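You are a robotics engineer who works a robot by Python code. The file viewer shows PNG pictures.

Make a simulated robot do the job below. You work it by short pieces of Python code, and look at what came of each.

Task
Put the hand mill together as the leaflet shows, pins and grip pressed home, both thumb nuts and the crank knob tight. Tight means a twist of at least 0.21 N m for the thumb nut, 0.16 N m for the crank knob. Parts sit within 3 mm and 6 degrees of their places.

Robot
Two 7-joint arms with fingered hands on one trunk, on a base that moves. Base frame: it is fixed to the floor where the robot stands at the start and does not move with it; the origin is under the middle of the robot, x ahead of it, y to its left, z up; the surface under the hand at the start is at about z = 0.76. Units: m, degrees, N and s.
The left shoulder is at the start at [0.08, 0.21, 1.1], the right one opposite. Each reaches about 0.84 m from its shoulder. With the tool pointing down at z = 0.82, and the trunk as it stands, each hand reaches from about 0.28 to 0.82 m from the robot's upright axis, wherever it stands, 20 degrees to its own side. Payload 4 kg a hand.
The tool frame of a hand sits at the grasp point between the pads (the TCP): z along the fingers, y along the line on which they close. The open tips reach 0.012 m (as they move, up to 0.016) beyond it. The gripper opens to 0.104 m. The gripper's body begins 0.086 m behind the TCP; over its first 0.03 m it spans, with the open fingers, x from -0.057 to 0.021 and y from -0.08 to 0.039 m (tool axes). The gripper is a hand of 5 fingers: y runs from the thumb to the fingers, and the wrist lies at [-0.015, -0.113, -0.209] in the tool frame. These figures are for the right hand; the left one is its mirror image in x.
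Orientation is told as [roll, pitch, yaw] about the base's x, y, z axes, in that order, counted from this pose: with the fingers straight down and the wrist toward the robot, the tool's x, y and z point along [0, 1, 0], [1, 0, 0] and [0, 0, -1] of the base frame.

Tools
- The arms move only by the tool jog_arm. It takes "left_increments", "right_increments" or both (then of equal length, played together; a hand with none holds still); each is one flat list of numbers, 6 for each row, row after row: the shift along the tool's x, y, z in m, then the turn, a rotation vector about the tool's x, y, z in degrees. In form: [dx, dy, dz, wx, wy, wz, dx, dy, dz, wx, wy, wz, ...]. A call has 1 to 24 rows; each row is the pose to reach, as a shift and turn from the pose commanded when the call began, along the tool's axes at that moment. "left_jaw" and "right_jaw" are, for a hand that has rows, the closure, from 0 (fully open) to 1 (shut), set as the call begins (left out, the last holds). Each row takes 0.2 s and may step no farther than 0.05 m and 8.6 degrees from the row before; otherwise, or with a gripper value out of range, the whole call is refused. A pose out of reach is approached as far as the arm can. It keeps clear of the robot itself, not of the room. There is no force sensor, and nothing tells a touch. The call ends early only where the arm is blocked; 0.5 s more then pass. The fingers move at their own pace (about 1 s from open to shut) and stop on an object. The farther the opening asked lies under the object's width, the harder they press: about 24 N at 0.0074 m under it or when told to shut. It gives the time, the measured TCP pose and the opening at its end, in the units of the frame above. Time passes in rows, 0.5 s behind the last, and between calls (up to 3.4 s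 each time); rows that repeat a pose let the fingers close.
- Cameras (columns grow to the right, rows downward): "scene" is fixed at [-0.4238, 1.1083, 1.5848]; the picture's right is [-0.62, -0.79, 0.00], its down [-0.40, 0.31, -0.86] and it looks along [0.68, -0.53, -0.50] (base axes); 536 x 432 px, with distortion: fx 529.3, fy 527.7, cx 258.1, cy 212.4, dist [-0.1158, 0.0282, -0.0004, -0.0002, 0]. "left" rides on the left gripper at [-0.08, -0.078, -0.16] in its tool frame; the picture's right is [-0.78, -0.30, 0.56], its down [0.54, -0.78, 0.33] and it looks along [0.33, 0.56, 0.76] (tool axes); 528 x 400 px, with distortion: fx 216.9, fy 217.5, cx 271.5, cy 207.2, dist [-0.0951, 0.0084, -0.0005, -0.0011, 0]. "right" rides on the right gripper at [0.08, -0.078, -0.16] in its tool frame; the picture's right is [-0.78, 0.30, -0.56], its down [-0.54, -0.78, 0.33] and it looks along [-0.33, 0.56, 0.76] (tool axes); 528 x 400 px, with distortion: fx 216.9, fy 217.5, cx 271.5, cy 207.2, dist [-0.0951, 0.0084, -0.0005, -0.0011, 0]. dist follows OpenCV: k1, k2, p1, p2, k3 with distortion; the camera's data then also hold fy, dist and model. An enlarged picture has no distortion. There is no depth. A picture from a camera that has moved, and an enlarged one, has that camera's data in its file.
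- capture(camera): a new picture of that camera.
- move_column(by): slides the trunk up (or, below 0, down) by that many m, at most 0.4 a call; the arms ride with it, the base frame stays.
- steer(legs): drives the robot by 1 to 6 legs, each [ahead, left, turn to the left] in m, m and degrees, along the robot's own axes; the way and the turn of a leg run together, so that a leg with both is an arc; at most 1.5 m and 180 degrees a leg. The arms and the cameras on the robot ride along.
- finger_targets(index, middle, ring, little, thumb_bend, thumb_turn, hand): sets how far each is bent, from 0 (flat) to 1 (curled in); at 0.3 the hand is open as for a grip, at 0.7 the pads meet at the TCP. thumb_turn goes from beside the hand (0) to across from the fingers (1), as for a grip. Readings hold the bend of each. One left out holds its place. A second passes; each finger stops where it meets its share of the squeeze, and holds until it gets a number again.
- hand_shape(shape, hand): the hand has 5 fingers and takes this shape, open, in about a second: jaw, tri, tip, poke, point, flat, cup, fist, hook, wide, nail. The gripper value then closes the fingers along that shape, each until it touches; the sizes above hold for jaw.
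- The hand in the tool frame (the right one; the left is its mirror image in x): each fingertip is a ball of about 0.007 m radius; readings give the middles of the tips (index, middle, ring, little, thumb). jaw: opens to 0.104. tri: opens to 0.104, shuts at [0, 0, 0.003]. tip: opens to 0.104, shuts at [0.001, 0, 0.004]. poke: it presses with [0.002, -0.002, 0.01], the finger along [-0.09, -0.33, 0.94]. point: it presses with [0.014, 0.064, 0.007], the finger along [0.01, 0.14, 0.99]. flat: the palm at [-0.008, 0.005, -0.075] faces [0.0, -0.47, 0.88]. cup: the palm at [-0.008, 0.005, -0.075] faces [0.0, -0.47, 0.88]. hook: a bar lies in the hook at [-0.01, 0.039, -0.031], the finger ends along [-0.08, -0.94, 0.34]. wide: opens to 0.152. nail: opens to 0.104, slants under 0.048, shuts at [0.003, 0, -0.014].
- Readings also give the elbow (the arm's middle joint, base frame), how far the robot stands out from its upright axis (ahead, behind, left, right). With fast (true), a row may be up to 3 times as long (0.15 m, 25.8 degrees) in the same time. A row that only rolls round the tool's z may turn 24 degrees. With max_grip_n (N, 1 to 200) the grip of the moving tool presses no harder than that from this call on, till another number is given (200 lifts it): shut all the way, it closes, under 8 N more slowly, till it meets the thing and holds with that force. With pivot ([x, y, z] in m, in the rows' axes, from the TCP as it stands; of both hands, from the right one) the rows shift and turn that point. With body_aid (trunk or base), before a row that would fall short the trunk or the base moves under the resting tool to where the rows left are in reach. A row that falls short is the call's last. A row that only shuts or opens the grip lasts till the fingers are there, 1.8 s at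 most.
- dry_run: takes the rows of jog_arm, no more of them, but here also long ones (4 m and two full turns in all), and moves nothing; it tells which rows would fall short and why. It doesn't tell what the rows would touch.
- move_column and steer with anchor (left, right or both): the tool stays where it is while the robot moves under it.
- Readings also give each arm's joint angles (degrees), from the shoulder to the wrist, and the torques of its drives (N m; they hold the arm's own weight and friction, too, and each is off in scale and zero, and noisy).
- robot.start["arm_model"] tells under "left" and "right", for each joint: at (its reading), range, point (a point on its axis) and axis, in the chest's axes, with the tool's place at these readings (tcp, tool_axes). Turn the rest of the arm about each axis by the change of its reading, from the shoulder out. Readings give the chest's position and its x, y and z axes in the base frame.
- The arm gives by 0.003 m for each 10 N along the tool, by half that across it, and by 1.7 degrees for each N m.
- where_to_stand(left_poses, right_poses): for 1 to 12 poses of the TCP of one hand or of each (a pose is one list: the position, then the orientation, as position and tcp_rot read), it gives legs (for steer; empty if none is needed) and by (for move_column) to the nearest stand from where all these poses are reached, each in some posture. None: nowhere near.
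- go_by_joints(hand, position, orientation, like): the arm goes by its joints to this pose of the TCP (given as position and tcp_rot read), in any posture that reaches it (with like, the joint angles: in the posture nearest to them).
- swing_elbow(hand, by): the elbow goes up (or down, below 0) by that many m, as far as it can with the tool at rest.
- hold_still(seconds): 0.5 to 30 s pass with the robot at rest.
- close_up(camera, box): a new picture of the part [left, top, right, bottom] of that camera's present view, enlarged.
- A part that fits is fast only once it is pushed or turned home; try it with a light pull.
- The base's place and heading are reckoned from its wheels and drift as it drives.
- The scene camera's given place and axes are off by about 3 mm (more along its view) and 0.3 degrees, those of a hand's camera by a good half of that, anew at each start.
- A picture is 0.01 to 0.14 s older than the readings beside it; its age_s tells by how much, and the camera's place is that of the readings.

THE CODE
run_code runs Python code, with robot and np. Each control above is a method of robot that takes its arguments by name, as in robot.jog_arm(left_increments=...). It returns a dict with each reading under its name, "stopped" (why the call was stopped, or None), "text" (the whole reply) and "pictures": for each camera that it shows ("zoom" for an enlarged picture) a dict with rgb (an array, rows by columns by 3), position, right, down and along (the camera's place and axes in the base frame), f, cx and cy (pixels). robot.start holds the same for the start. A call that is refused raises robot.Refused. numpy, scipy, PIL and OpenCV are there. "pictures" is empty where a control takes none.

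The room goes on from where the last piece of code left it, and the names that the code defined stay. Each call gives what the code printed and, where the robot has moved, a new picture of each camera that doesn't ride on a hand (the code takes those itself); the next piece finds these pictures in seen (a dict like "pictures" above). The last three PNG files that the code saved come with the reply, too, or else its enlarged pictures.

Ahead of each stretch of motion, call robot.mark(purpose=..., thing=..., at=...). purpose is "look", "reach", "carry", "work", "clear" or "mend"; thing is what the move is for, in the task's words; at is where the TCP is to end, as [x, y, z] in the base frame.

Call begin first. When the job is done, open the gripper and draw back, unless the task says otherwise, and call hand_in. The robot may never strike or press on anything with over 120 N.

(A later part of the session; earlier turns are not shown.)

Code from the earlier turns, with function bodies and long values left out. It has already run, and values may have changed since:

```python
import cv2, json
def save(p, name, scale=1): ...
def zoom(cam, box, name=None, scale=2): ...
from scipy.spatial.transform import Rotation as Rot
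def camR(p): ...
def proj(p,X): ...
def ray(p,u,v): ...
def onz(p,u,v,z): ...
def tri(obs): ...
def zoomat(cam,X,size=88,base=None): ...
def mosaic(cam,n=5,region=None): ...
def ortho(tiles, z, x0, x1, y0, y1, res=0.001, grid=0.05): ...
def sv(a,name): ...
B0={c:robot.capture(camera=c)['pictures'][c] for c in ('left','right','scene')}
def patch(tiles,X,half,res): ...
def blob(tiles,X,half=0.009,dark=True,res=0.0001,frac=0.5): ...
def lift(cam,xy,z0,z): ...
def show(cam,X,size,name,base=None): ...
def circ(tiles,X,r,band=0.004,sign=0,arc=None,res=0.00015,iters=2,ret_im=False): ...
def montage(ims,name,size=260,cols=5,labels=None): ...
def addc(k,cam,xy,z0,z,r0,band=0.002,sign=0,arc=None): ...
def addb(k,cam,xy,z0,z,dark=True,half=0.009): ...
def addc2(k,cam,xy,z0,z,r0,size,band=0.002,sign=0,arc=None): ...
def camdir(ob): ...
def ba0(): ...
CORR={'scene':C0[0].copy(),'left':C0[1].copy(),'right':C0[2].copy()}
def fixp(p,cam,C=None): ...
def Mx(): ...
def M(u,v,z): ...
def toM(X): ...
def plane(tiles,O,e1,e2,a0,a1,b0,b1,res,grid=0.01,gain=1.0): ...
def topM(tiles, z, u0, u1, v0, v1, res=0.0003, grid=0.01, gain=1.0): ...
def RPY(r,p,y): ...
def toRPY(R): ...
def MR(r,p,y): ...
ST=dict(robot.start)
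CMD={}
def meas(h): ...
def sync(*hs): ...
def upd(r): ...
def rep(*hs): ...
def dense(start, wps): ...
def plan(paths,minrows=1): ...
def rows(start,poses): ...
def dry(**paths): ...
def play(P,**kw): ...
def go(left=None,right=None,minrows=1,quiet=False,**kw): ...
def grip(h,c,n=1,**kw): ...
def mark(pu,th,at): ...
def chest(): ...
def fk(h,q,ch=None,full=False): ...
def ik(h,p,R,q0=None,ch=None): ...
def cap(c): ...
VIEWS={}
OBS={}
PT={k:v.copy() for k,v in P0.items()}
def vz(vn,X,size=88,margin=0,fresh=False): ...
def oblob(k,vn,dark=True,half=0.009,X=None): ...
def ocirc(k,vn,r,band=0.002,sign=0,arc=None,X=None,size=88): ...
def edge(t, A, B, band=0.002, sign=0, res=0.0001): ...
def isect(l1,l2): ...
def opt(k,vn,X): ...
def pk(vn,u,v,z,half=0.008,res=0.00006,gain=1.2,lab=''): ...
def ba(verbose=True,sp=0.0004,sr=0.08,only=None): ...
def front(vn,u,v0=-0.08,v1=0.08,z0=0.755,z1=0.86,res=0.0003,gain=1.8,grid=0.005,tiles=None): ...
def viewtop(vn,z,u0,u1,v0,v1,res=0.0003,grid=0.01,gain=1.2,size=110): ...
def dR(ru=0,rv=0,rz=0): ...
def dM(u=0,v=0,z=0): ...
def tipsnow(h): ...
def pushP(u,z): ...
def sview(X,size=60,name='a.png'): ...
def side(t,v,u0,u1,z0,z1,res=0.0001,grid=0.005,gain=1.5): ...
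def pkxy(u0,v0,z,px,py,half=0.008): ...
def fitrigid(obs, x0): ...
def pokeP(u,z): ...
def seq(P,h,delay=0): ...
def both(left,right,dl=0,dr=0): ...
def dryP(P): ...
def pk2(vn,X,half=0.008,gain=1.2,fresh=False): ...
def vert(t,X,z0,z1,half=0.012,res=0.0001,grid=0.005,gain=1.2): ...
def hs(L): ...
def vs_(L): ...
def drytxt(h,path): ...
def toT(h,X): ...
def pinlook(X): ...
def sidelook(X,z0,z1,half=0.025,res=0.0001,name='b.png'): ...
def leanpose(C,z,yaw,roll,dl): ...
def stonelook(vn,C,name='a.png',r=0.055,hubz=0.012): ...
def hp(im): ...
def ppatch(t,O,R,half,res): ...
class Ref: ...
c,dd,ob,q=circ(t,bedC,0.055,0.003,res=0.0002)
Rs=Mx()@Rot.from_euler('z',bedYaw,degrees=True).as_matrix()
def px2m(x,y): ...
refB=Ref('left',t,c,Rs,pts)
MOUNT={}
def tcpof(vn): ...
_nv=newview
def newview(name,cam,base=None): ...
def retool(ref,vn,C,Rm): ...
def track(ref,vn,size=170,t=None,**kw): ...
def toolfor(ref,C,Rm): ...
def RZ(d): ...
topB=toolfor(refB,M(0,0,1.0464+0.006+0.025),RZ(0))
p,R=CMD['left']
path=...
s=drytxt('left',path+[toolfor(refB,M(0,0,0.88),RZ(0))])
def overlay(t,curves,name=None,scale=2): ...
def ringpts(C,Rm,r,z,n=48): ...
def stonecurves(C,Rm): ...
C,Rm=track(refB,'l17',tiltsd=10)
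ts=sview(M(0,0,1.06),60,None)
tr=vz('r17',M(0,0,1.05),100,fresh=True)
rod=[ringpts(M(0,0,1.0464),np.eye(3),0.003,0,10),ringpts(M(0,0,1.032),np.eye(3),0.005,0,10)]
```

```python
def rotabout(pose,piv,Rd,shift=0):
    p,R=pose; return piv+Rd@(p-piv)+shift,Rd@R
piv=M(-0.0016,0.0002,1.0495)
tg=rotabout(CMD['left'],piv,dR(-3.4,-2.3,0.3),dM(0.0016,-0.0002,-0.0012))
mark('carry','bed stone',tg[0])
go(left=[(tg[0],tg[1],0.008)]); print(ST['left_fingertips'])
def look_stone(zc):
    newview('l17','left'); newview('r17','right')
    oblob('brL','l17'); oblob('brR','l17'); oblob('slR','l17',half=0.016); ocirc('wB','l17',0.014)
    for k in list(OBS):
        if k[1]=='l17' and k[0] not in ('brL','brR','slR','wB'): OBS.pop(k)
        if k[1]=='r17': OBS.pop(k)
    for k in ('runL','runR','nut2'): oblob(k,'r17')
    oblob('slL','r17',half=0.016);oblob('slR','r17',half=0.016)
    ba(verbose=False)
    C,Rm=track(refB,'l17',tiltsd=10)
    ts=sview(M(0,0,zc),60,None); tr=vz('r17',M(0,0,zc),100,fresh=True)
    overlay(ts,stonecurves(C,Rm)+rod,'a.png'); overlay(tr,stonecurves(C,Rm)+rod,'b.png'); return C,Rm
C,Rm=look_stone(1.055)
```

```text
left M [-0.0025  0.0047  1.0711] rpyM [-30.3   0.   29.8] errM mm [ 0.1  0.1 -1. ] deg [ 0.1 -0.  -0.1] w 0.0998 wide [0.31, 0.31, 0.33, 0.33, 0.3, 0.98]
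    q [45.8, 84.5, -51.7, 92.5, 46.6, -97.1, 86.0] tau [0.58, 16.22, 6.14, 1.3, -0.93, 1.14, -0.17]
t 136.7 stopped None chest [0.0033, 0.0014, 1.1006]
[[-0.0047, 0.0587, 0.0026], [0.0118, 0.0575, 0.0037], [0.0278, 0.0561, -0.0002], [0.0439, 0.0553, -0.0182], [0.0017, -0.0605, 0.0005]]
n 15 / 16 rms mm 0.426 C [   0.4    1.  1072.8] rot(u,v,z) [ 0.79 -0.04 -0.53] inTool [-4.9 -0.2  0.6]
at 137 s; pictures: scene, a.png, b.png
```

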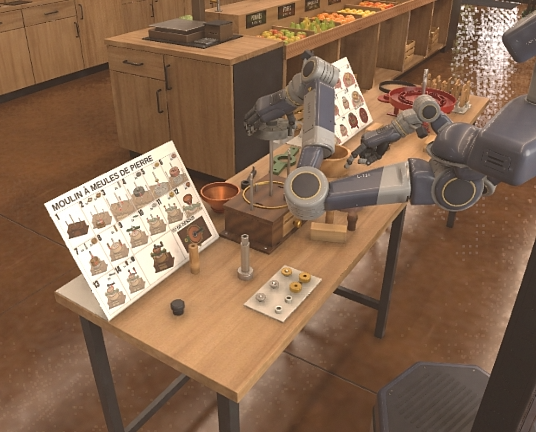

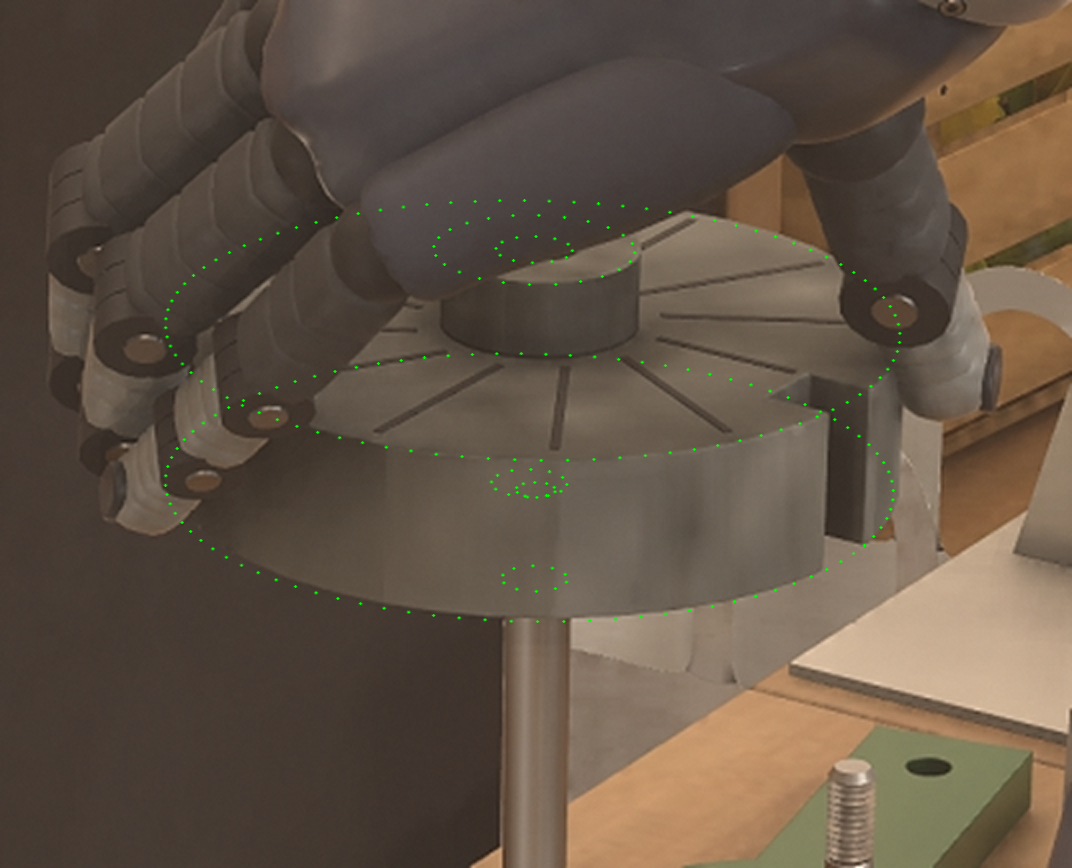

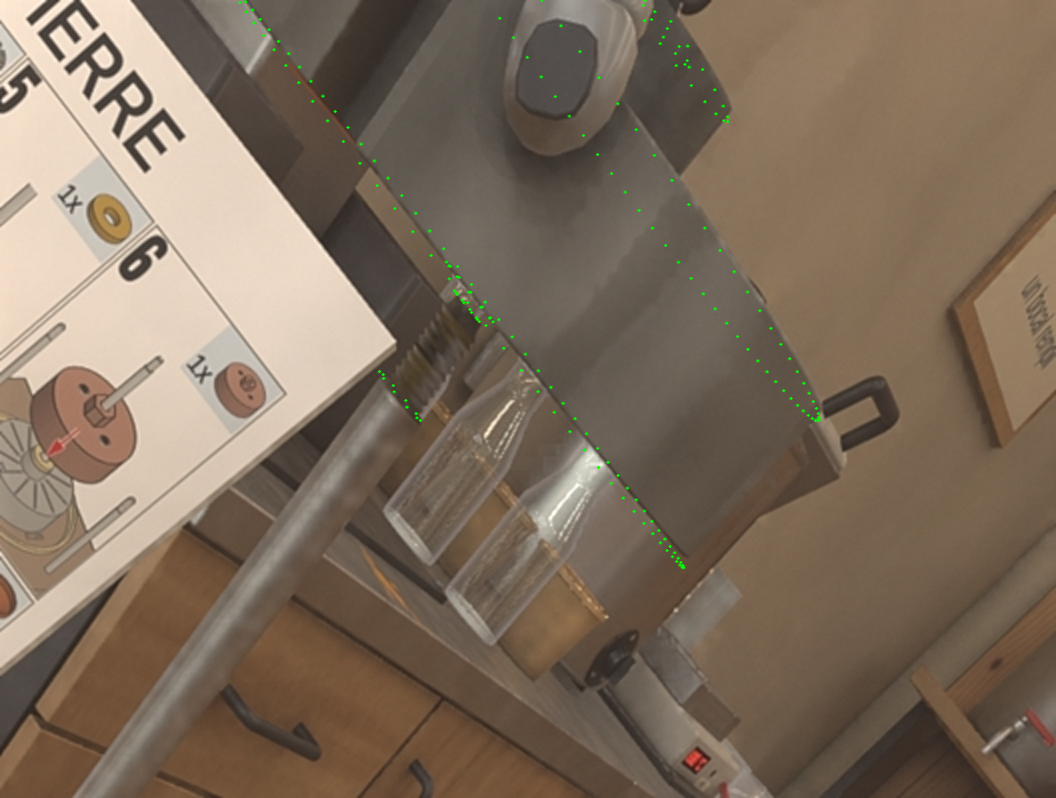

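```python
p,R=CMD['left']; p1=p+dM(0.0005,-0.0009,-0.001); tgt=p1+[0,0,-0.028]
mark('carry','bed stone',tgt)
go(left=[(p1,R,0.003,0.0003),(tgt,R,0.005)]); print(ST['left_fingertips'])
newview('l18','left'); C,Rm=track(refB,'l18',tiltsd=10); save(VIEWS['l18']['tiles'][-1],'b.png',2)
overlay(sview(M(0,0,1.04),70,None),stonecurves(C,Rm)+rod,'a.png');
```

```text
left M [-0.0032  0.0032  1.0437] rpyM [-30.3   0.1  29.8] errM mm [-1.  -0.5  0.6] deg [ 0.1  0.  -0.1] w 0.0995 wide [0.31, 0.31, 0.33, 0.33, 0.3, 0.98]
    q [47.0, 80.8, -54.6, 94.8, 44.3, -94.6, 87.3] tau [0.73, 16.4, 6.53, 2.1, -1.1, 1.1, -0.09]
t 138.2 stopped None chest [0.0033, 0.0013, 1.1002]
[[-0.0047, 0.0587, 0.0026], [0.0118, 0.0575, 0.0037], [0.0278, 0.0561, -0.0002], [0.0439, 0.0553, -0.0182], [0.0019, -0.0601, 0.0009]]
n 14 / 16 rms mm 0.419 C [   1.5   -1.8 1043.7] rot(u,v,z) [ 0.64 -0.15 -0.56] inTool [-5.  -0.2  0.9]
at 138 s; pictures: scene, b.png, a.png
```

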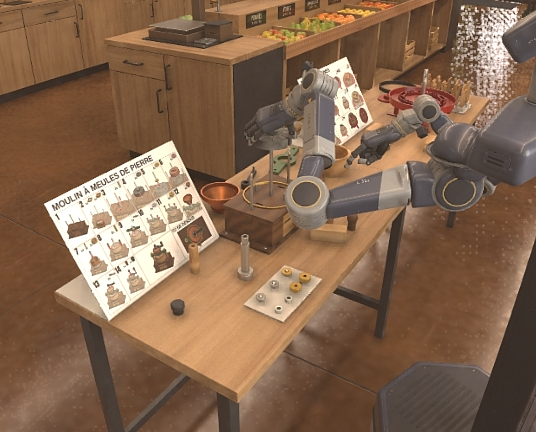

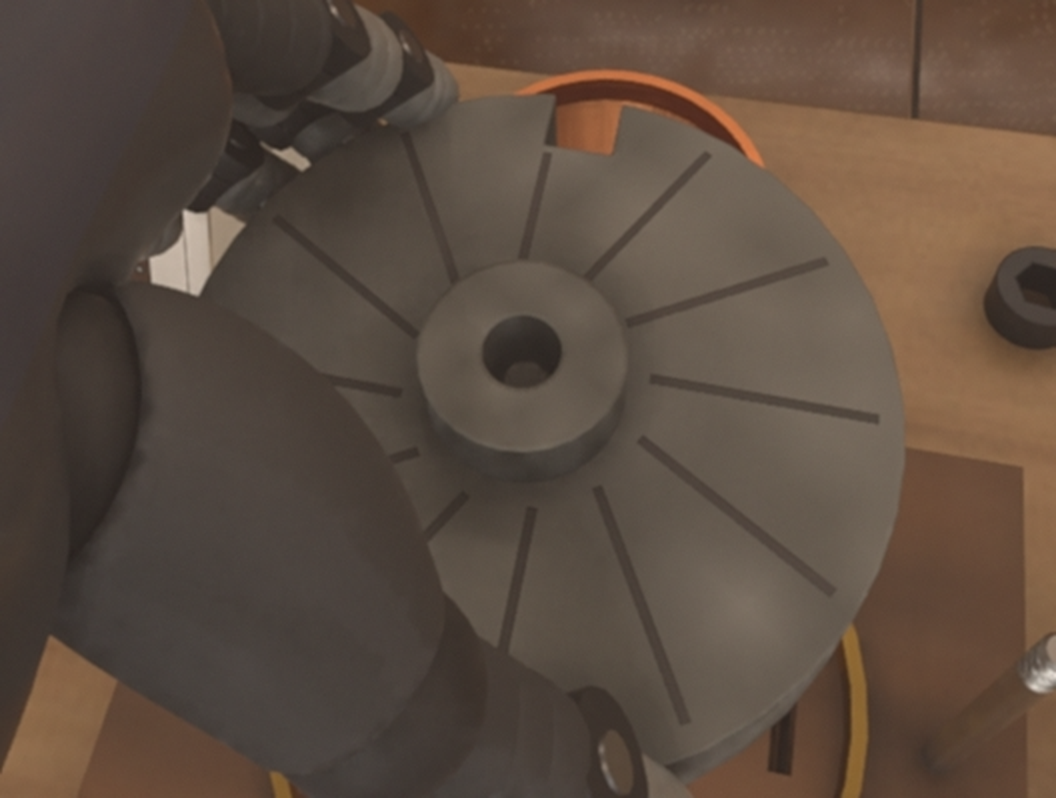

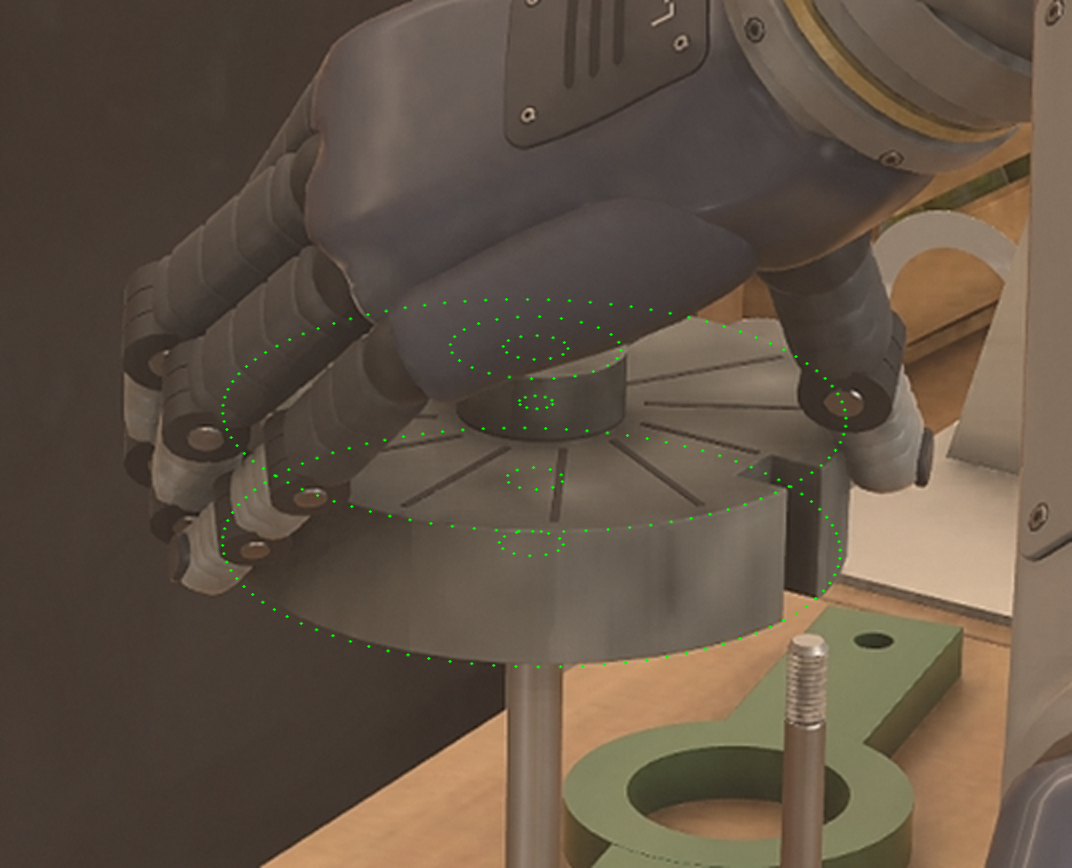

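```python
p,R=CMD['left']; tg=rotabout((p,R),M(0,0,1.04),dR(-0.4,0,0.55),dM(0,0,-0.1375))
mark('carry','bed stone',tg[0])
go(left=[(tg[0],tg[1],0.018)]); print(ST['left_fingertips'])
newview('l18','left'); newview('r18','right'); C,Rm=track(refB,'l18',tiltsd=10); save(VIEWS['l18']['tiles'][-1],'b.png',2)
save(vz('r18',M(-0.04,0,0.885),100,fresh=True),'c.png',2)
sview(M(0,0,0.90),90,'a.png');
```

```text
left M [-0.0015  0.0038  0.9046] rpyM [-30.5  -0.1  30.6] errM mm [ 0.8  0.1 -1. ] deg [ 0.4 -0.2  0.2] w 0.0996 wide [0.31, 0.31, 0.33, 0.33, 0.3, 0.97]
    q [53.1, 62.0, -68.8, 99.3, 28.7, -80.9, 90.4] tau [0.8, 13.5, 5.65, 4.31, -0.83, 1.1, -0.19]
t 140.3 stopped None chest [0.0033, 0.0014, 1.1009]
[[-0.0047, 0.0587, 0.0026], [0.0123, 0.057, 0.0052], [0.0278, 0.0561, -0.0002], [0.0439, 0.0553, -0.0182], [0.0019, -0.0601, 0.0009]]
n 13 / 16 rms mm 0.52 C [  0.3  -1.8 905.5] rot(u,v,z) [1.46 0.75 0.23] inTool [-5.  -0.2  2.1]
at 140 s; pictures: scene, b.png, c.png, a.png
```

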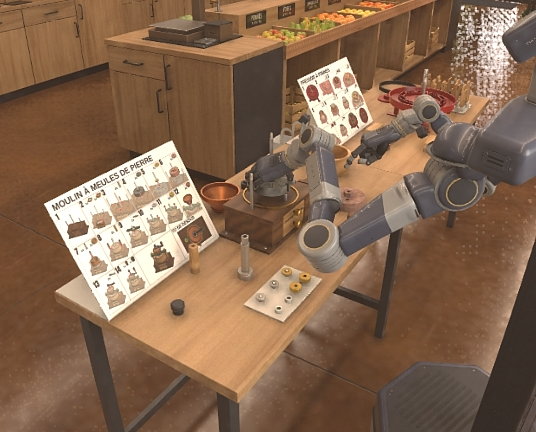

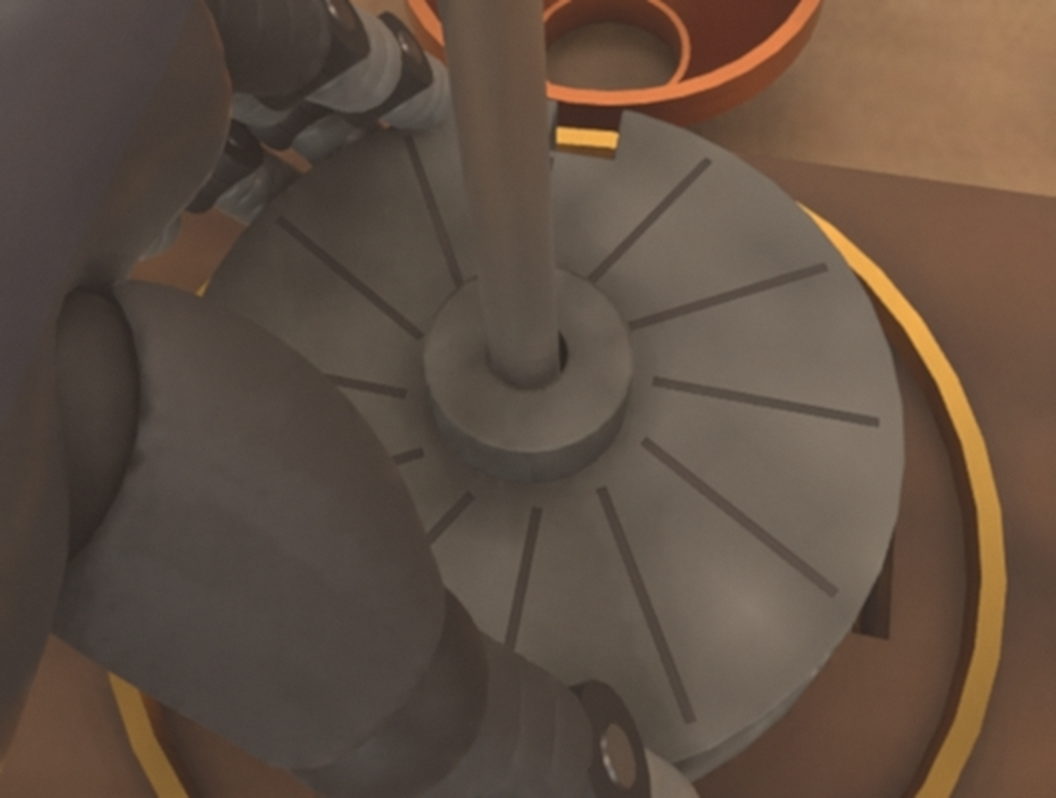

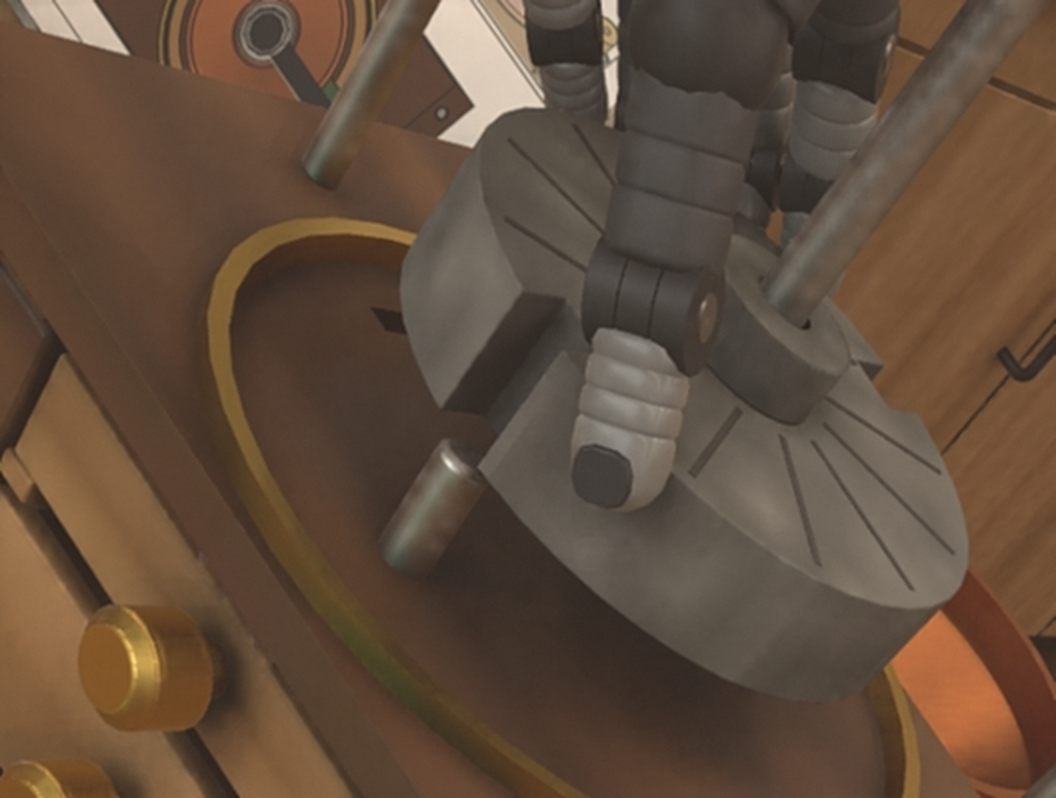

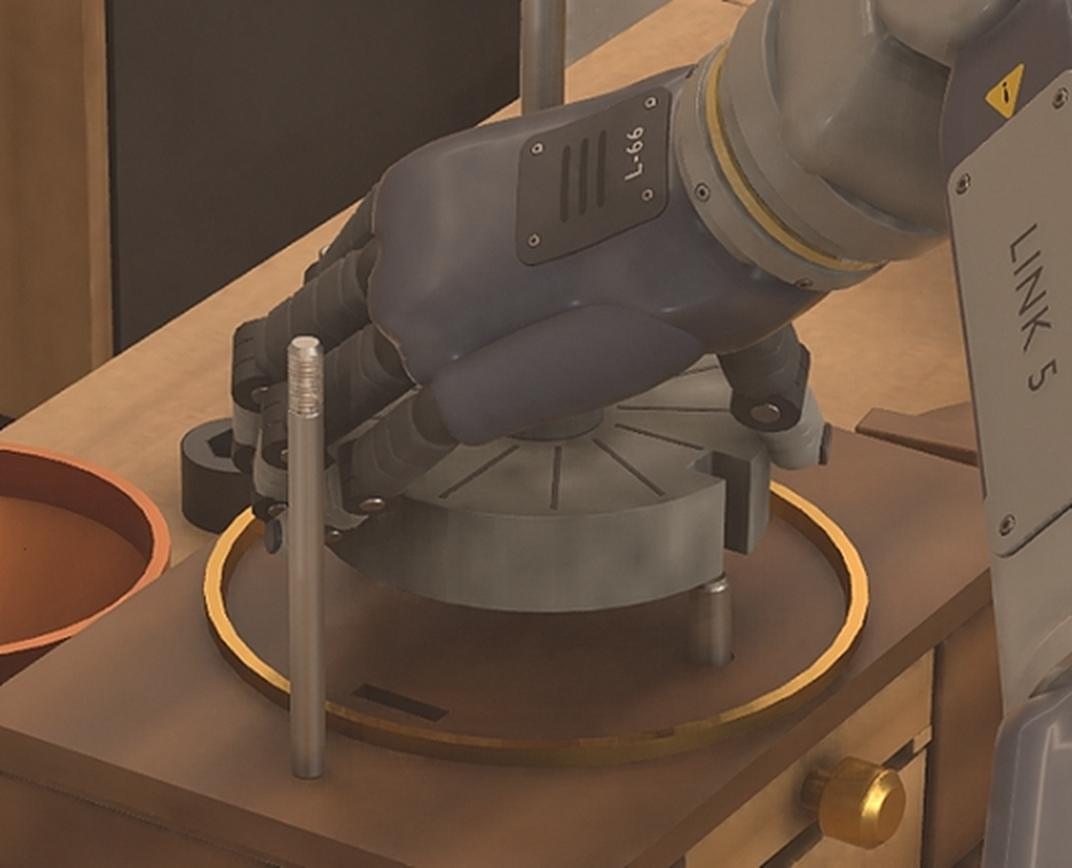

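```python
def onu(t,px,py,u):
    o,w=ray(t,px/2-.25,py/2-.25); o=toM(o); w=w@Mx(); return o+w*(u-o[0])/w[0]
t=VIEWS['r18']['tiles'][-1]
for nm,px,py,u in (('cL',443,408,-0.0545),('cR',478,467,-0.0545),('pin',458,454,-0.0495),('topL',522,292,-0.0545),('topR',563,351,-0.0545),('rod',790,298,0)): print(nm,(onu(t,px,py,u)*1000).round(1))
sv(hs([front('r18',-0.0545,-0.02,0.02,0.85,0.915,0.0001,1.5),front('r18',-0.0495,-0.02,0.02,0.85,0.915,0.0001,1.5)]),'a.png')
```

```text
cL [-54.5   5.6 879.7]
cR [-54.5  -6.  878.8]
pin [-49.5   2.  874. ]
topL [-54.5   5.  903.5]
topR [-54.5  -7.  903.5]
rod [  0.   -1.  916.7]
at 140 s; pictures: a.png
```

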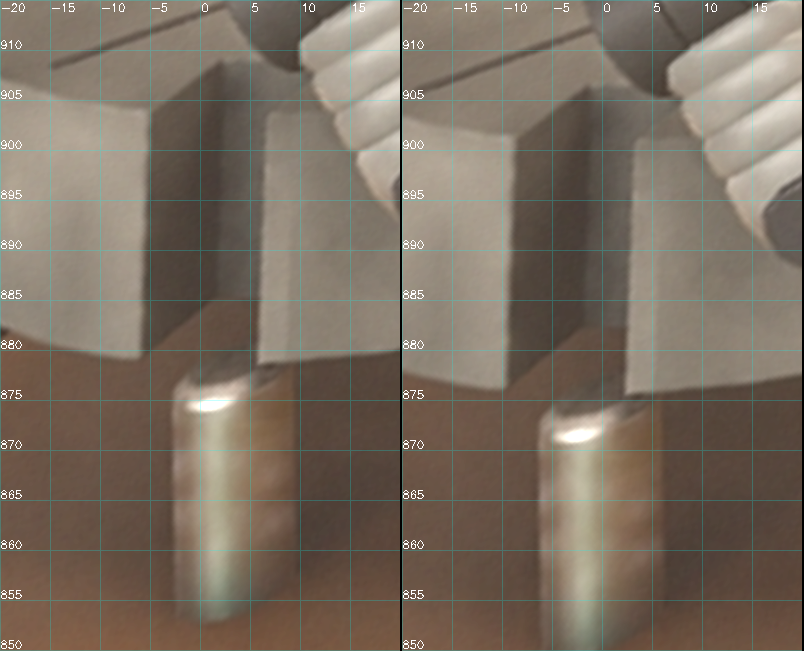

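```python
p,R=CMD['left']; tgt=p+dM(-0.0003,0.0003,-0.0275)
mark('carry','bed stone',tgt)
go(left=[(tgt,R,0.005)]); print(ST['left_fingertips']); print(toM(tipsnow('left')[0]))
newview('r18','right'); save(vz('r18',M(-0.03,0,0.875),100,fresh=True),'c.png',2)
sview(M(0,0,0.88),80,'a.png');
```

```text
left M [-0.0043  0.0047  0.8797] rpyM [-30.9   0.4  30.4] errM mm [-1.8  0.6  1.6] deg [-0.2 -0.   0.1] w 0.0996 wide [0.31, 0.31, 0.33, 0.33, 0.3, 0.98]
    q [54.4, 58.7, -71.2, 98.7, 26.1, -77.5, 90.6] tau [0.72, 12.44, 4.51, 4.45, -0.64, 1.03, -0.29]
t 141.7 stopped None chest [0.0028, 0.0003, 1.1011]
[[-0.0047, 0.0587, 0.0026], [0.0108, 0.0587, 0.0049], [0.0278, 0.0561, -0.0002], [0.0439, 0.0553, -0.0182], [0.0019, -0.0601, 0.0009]]
[[ 0.0499  0.0292  0.879 ]
 [ 0.043   0.04    0.868 ]
 [ 0.0336  0.0527  0.864 ]
 [ 0.0211  0.0717  0.872 ]
 [-0.0554 -0.0259  0.877 ]]
at 142 s; pictures: scene, c.png, a.png
```

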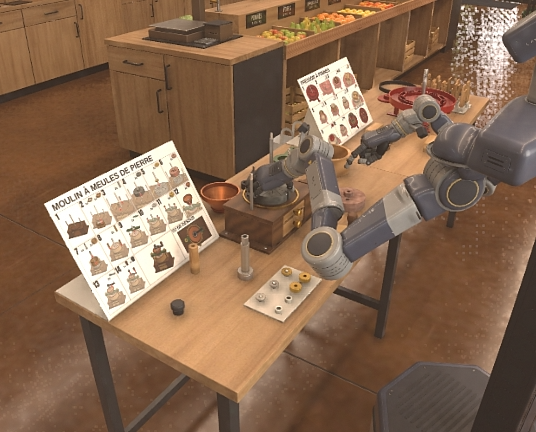

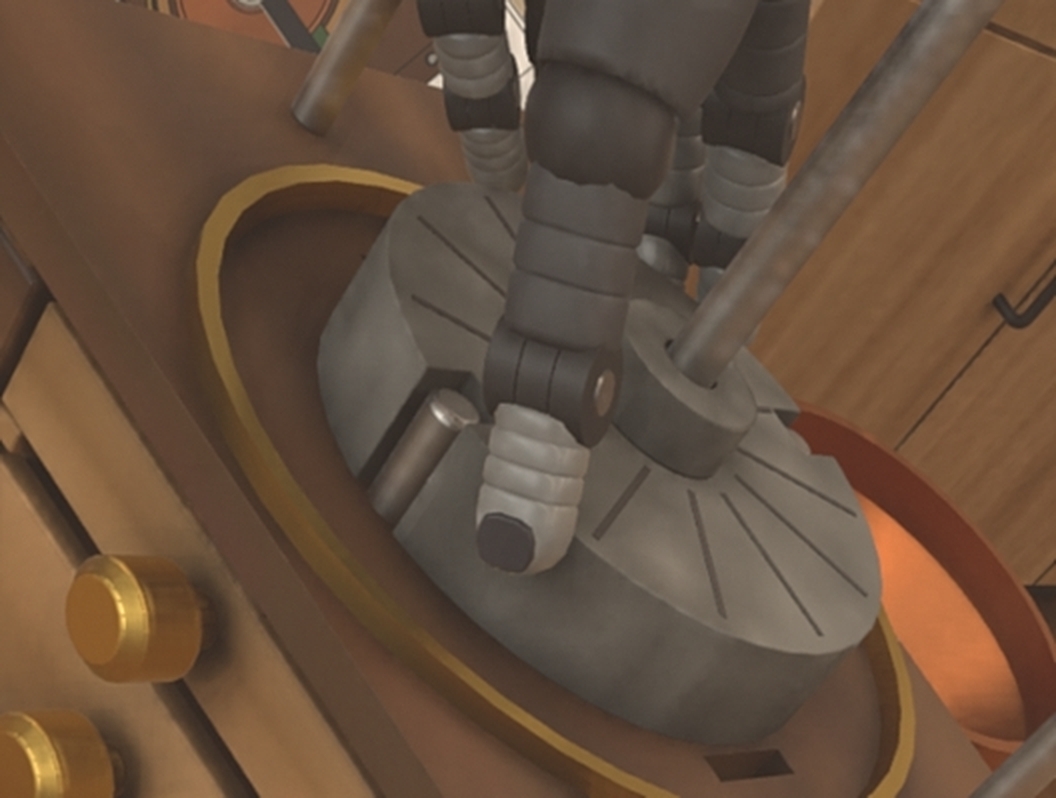

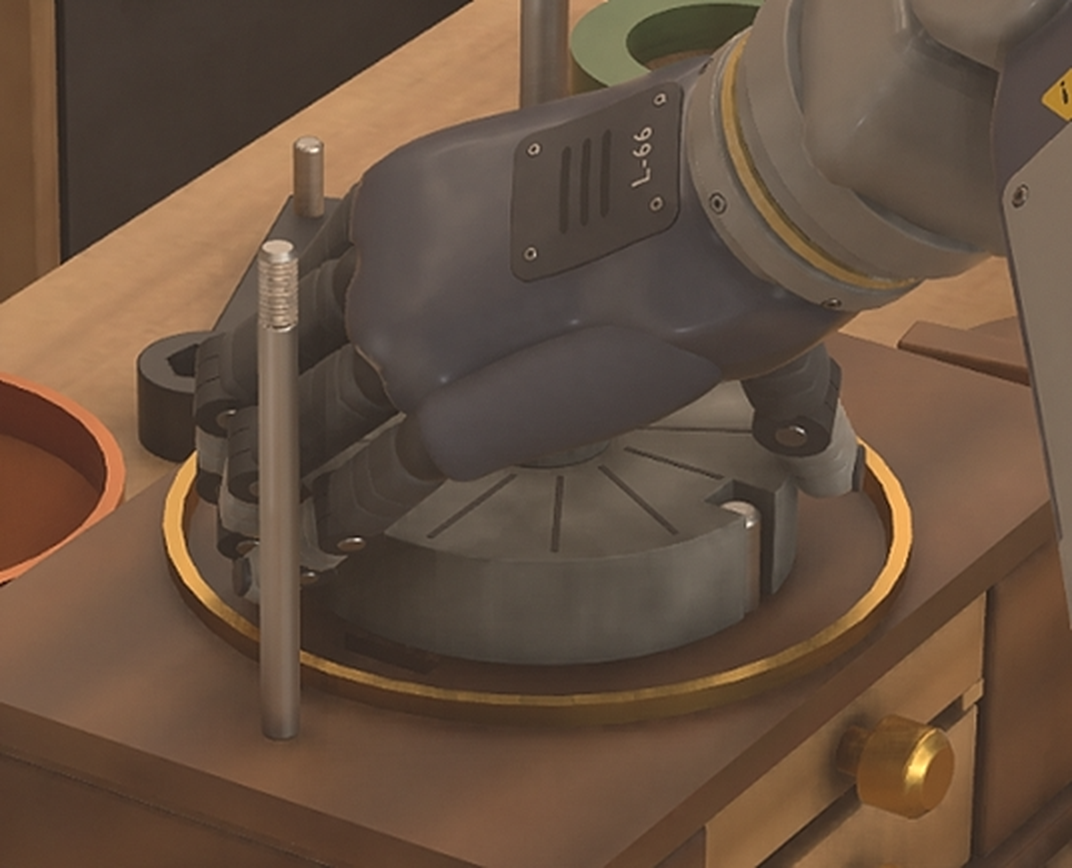

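```python
p,R=CMD['left']; Rw=MR(-25,0,25); hov=PT['wB'].copy(); hov[2]=0.82
path=[(p+[0,0,0.012],R,0.012,0.003),(p+[0,0,0.125],R,0.04,0.015),(p+dM(-0.06,0.11,0.13),R,0.04,0.04),(hov+[0,0,0.08],Rw,0.045,0.04),(hov,Rw)]
s=drytxt('left',path+[(hov-[0,0,0.043],Rw)]); print(s)
mark('clear','bed stone',p+[0,0,0.125])
grip('left',0.2)
if s.startswith('every'):
    mark('reach','brass washer',hov)
    go(left=path)
    upd(robot.hand_shape(shape='tip',hand='left')); print(ST['left_fingertips'],ST['left_bend'],toM(ST['left_elbow']))
    newview('l19','left'); save(VIEWS['l19']['base'],'l.png',2)
    ts=sview(M(0,0,0.875),70,None); overlay(ts,stonecurves(M(0,0,0.8798),RZ(0)),'a.png')
    sv(vert(sview(PT['wB'],50,None),PT['wB'],0.75,0.80,0.02,0.00007),'b.png')
```

```text
every row is in reach
left M [-0.0023  0.0042  0.8796] rpyM [-30.9   0.4  30.4] errM mm [0.2 0.1 1.5] deg [-0.2 -0.   0.1] w 0.1234 wide [0.27, 0.25, 0.24, 0.23, 0.0, 0.98]
    q [54.4, 58.6, -71.3, 98.5, 26.0, -77.3, 90.5] tau [0.94, 11.34, 3.75, 3.28, -0.48, 0.29, -0.34]
t 143.2 stopped None chest [0.0024, -0.0002, 1.1011]
    tips [[-0.0059, 0.0665, -0.0031], [0.0126, 0.0677, -0.0009], [0.0283, 0.0674, -0.0049], [0.0425, 0.0619, -0.0234], [-0.0002, -0.0688, -0.0026]]
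left M [-0.1727  0.1947  0.8199] rpyM [-25.2   0.1  25.1] errM mm [-0.8  0.3 -0.1] deg [-0.2  0.   0.2] w 0.1234 wide [0.27, 0.25, 0.24, 0.23, 0.0, 0.98]
    q [106.7, 10.2, -60.0, 123.5, 28.7, -87.4, 18.1] tau [1.01, 4.8, -0.42, 5.72, 0.42, 0.53, -0.29]
t 146.4 stopped None chest [0.0026, 0.0004, 1.0994]
[[-0.0001, 0.0595, 0.0014], [0.0091, -0.0032, -0.0451], [0.0244, -0.0082, -0.0494], [0.0376, -0.0091, -0.0554], [-0.0001, -0.0592, 0.0003]] [0.31, 0.92, 0.91, 0.93, 0.29, 0.97] [-0.5293  0.1609  0.8026]
at 150 s; pictures: scene, l.png, a.png, b.png
```

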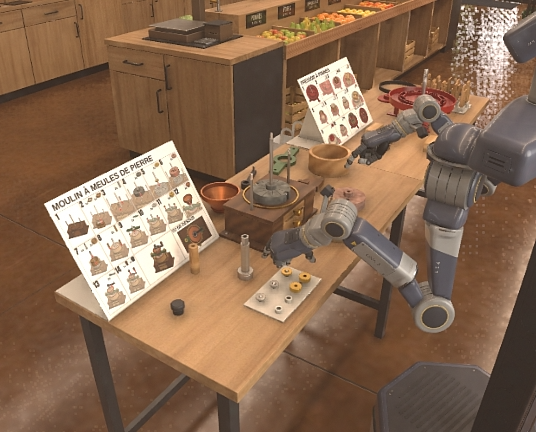

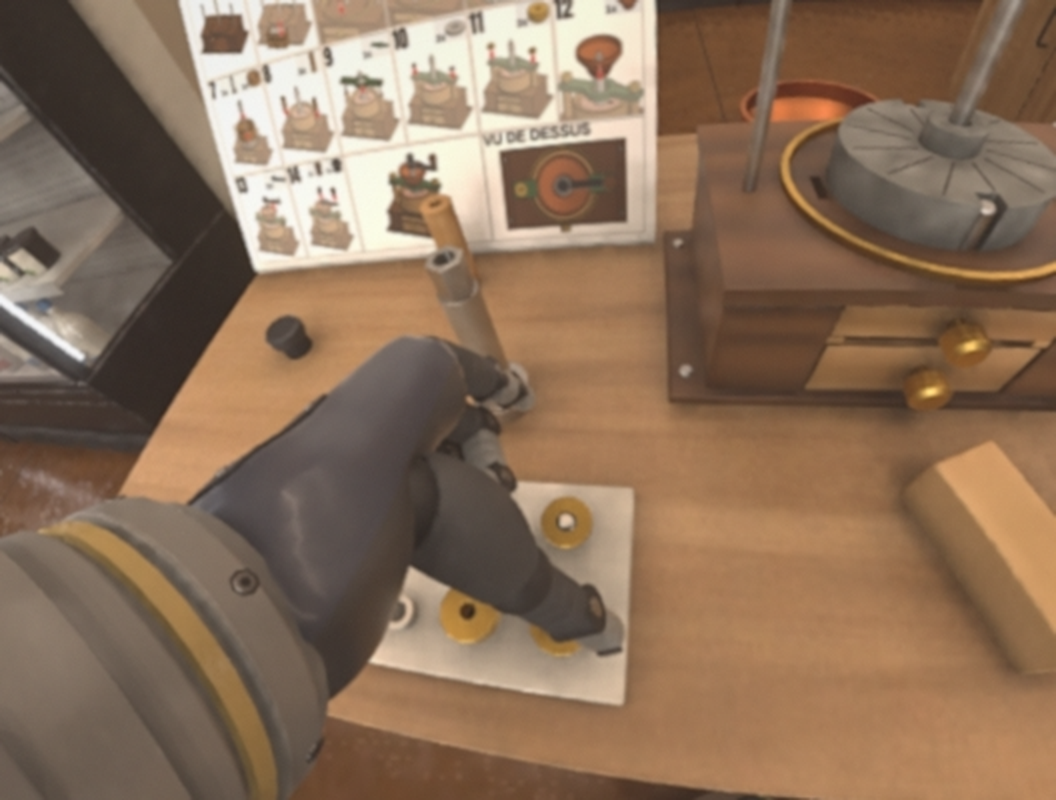

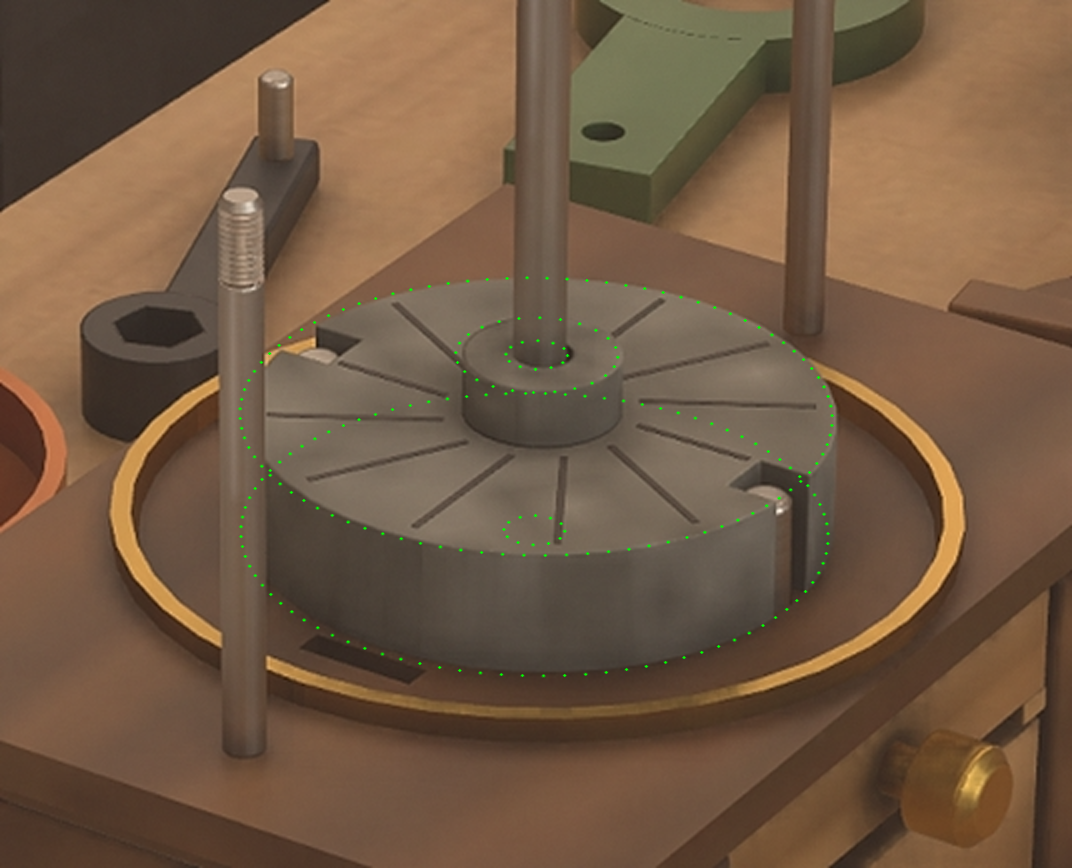

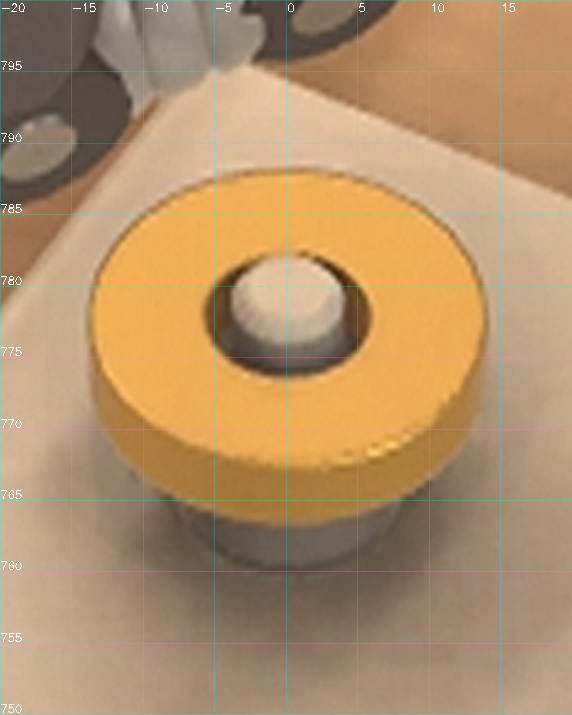

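```python
import inspect
rep()
newview('l20','left')
save(VIEWS['l20']['fix'],'a.png',2)
im=viewtop('l20',0.7775,-0.205,-0.14,0.16,0.23,0.0001,0.005,1.3,size=90); sv(im,'b.png')
print(toM(tipsnow('left')[0]))
print(toM(tcpof('l20')[0]))
```

```text
left M [-0.1728  0.1945  0.8203] rpyM [-25.1   0.1  25.2] errM mm [-0.9  0.2  0.3] deg [-0.1  0.   0.2] w 0.0973 tip [0.31, 0.92, 0.91, 0.93, 0.29, 0.97]
    q [106.6, 10.3, -60.1, 123.6, 28.6, -87.5, 18.4] tau [0.9, 4.46, 0.08, 5.93, 0.47, 0.51, -0.33]
right M [-0.2016 -0.2084  0.9113] rpyM [ -0.2 -12.   33.2] errM mm [-1.8  1.4  1.3] deg [-0.2 -0.1  0.2] w 0.0002 point [0.29, 1.0, 1.0, 1.0, 0.98, 0.87]
    q [20.1, 45.3, -45.1, 106.4, 46.4, -83.9, -3.3] tau [-1.63, 7.61, 5.1, 4.68, 0.32, 0.81, -0.08]
t 147.3 stopped None chest [0.0026, 0.0004, 1.0993]
[[-0.1192  0.2186  0.818 ]
 [-0.1881  0.2177  0.859 ]
 [-0.1988  0.233   0.859 ]
 [-0.2044  0.2444  0.861 ]
 [-0.227   0.1686  0.819 ]]
[-0.1721  0.1934  0.8196]
at 156 s; pictures: scene, a.png, b.png
```

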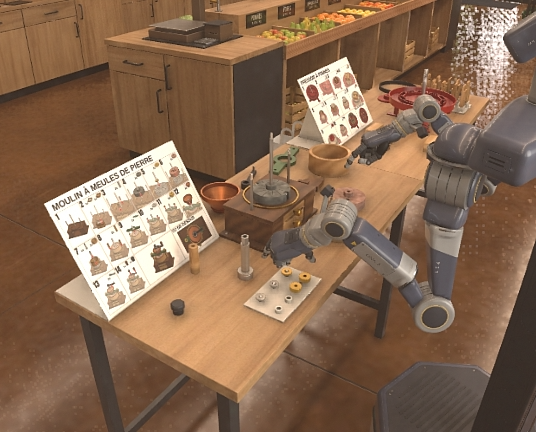

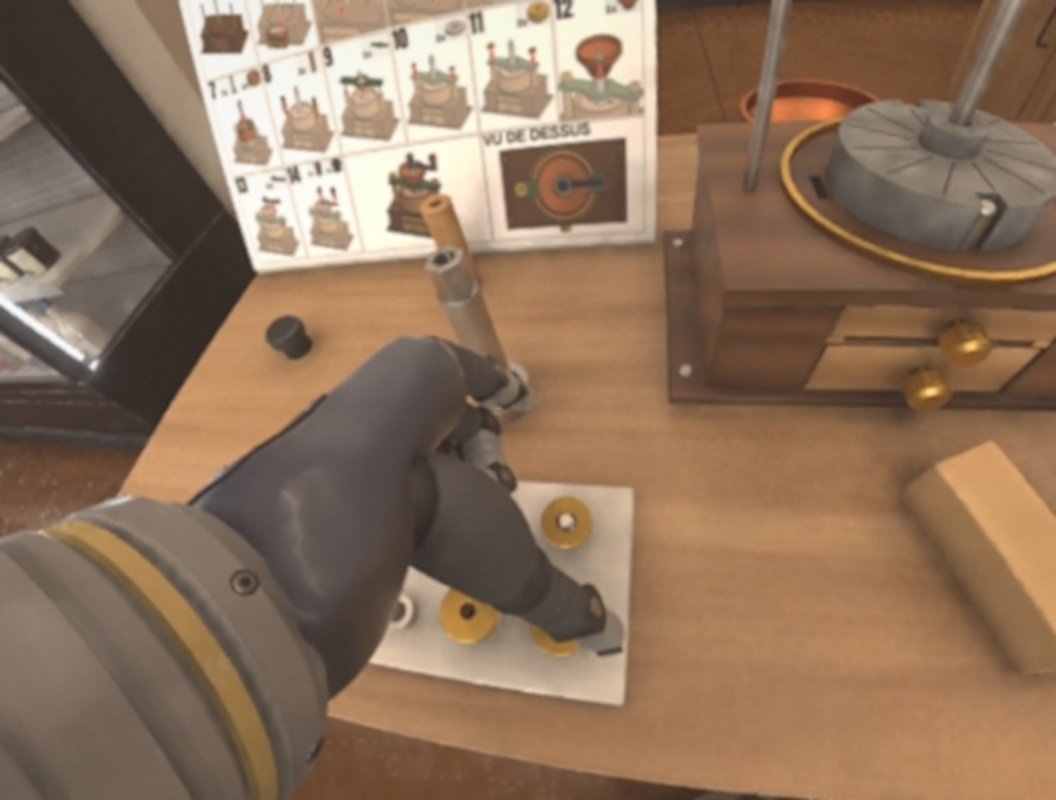

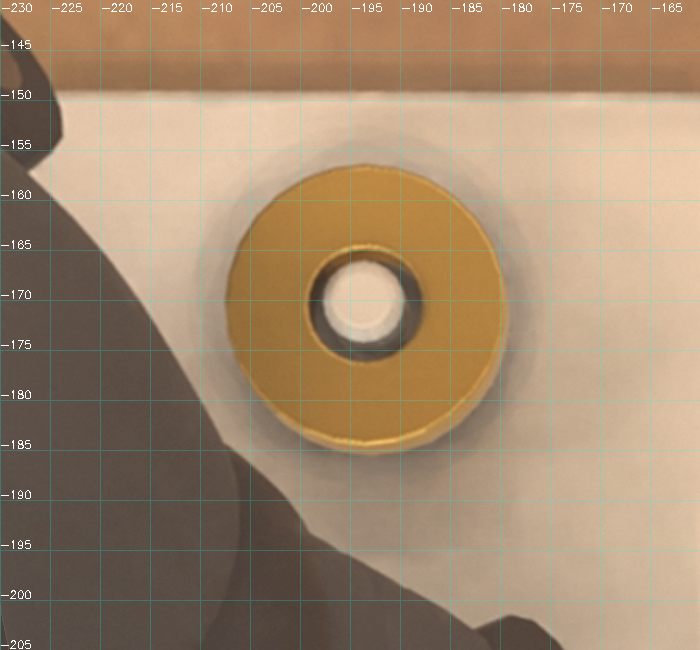

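```python
pW=CMD['left'][0]+dM(0.0012,0.0008,0); pW[2]=0.7775
mark('reach','brass washer',pW)
go(left=[(pW,Rw,0.012)],left_jaw=0.6)
print(toM(tipsnow('left')[0]))
newview('l21','left'); print(toM(tcpof('l21')[0]))
t=vz('l21',M(-0.171,0.194,0.7775),90,fresh=True); save(t,'a.png',2)
sv(viewtop('l21',0.7775,-0.21,-0.13,0.155,0.235,0.0001,0.005,1.3,size=100),'b.png')
```

```text
left M [-0.1707  0.1924  0.7778] rpyM [-25.1   0.1  25.4] errM mm [-0.1 -2.7  0.3] deg [-0.1  0.   0.4] w 0.0349 tip [0.65, 0.95, 0.97, 0.98, 0.57, 1.0]
    q [107.8, -1.0, -56.9, 119.4, 23.8, -82.2, 5.9] tau [0.69, 3.01, -0.56, 6.17, 0.61, 0.13, -0.36]
t 157.9 stopped None chest [0.003, 0.0006, 1.0993]
[[-0.1483  0.2042  0.774 ]
 [-0.1875  0.2196  0.817 ]
 [-0.1972  0.2345  0.818 ]
 [-0.2041  0.2453  0.819 ]
 [-0.1934  0.1836  0.776 ]]
[-0.1722  0.1944  0.7774]
at 158 s; pictures: scene, a.png, b.png
```

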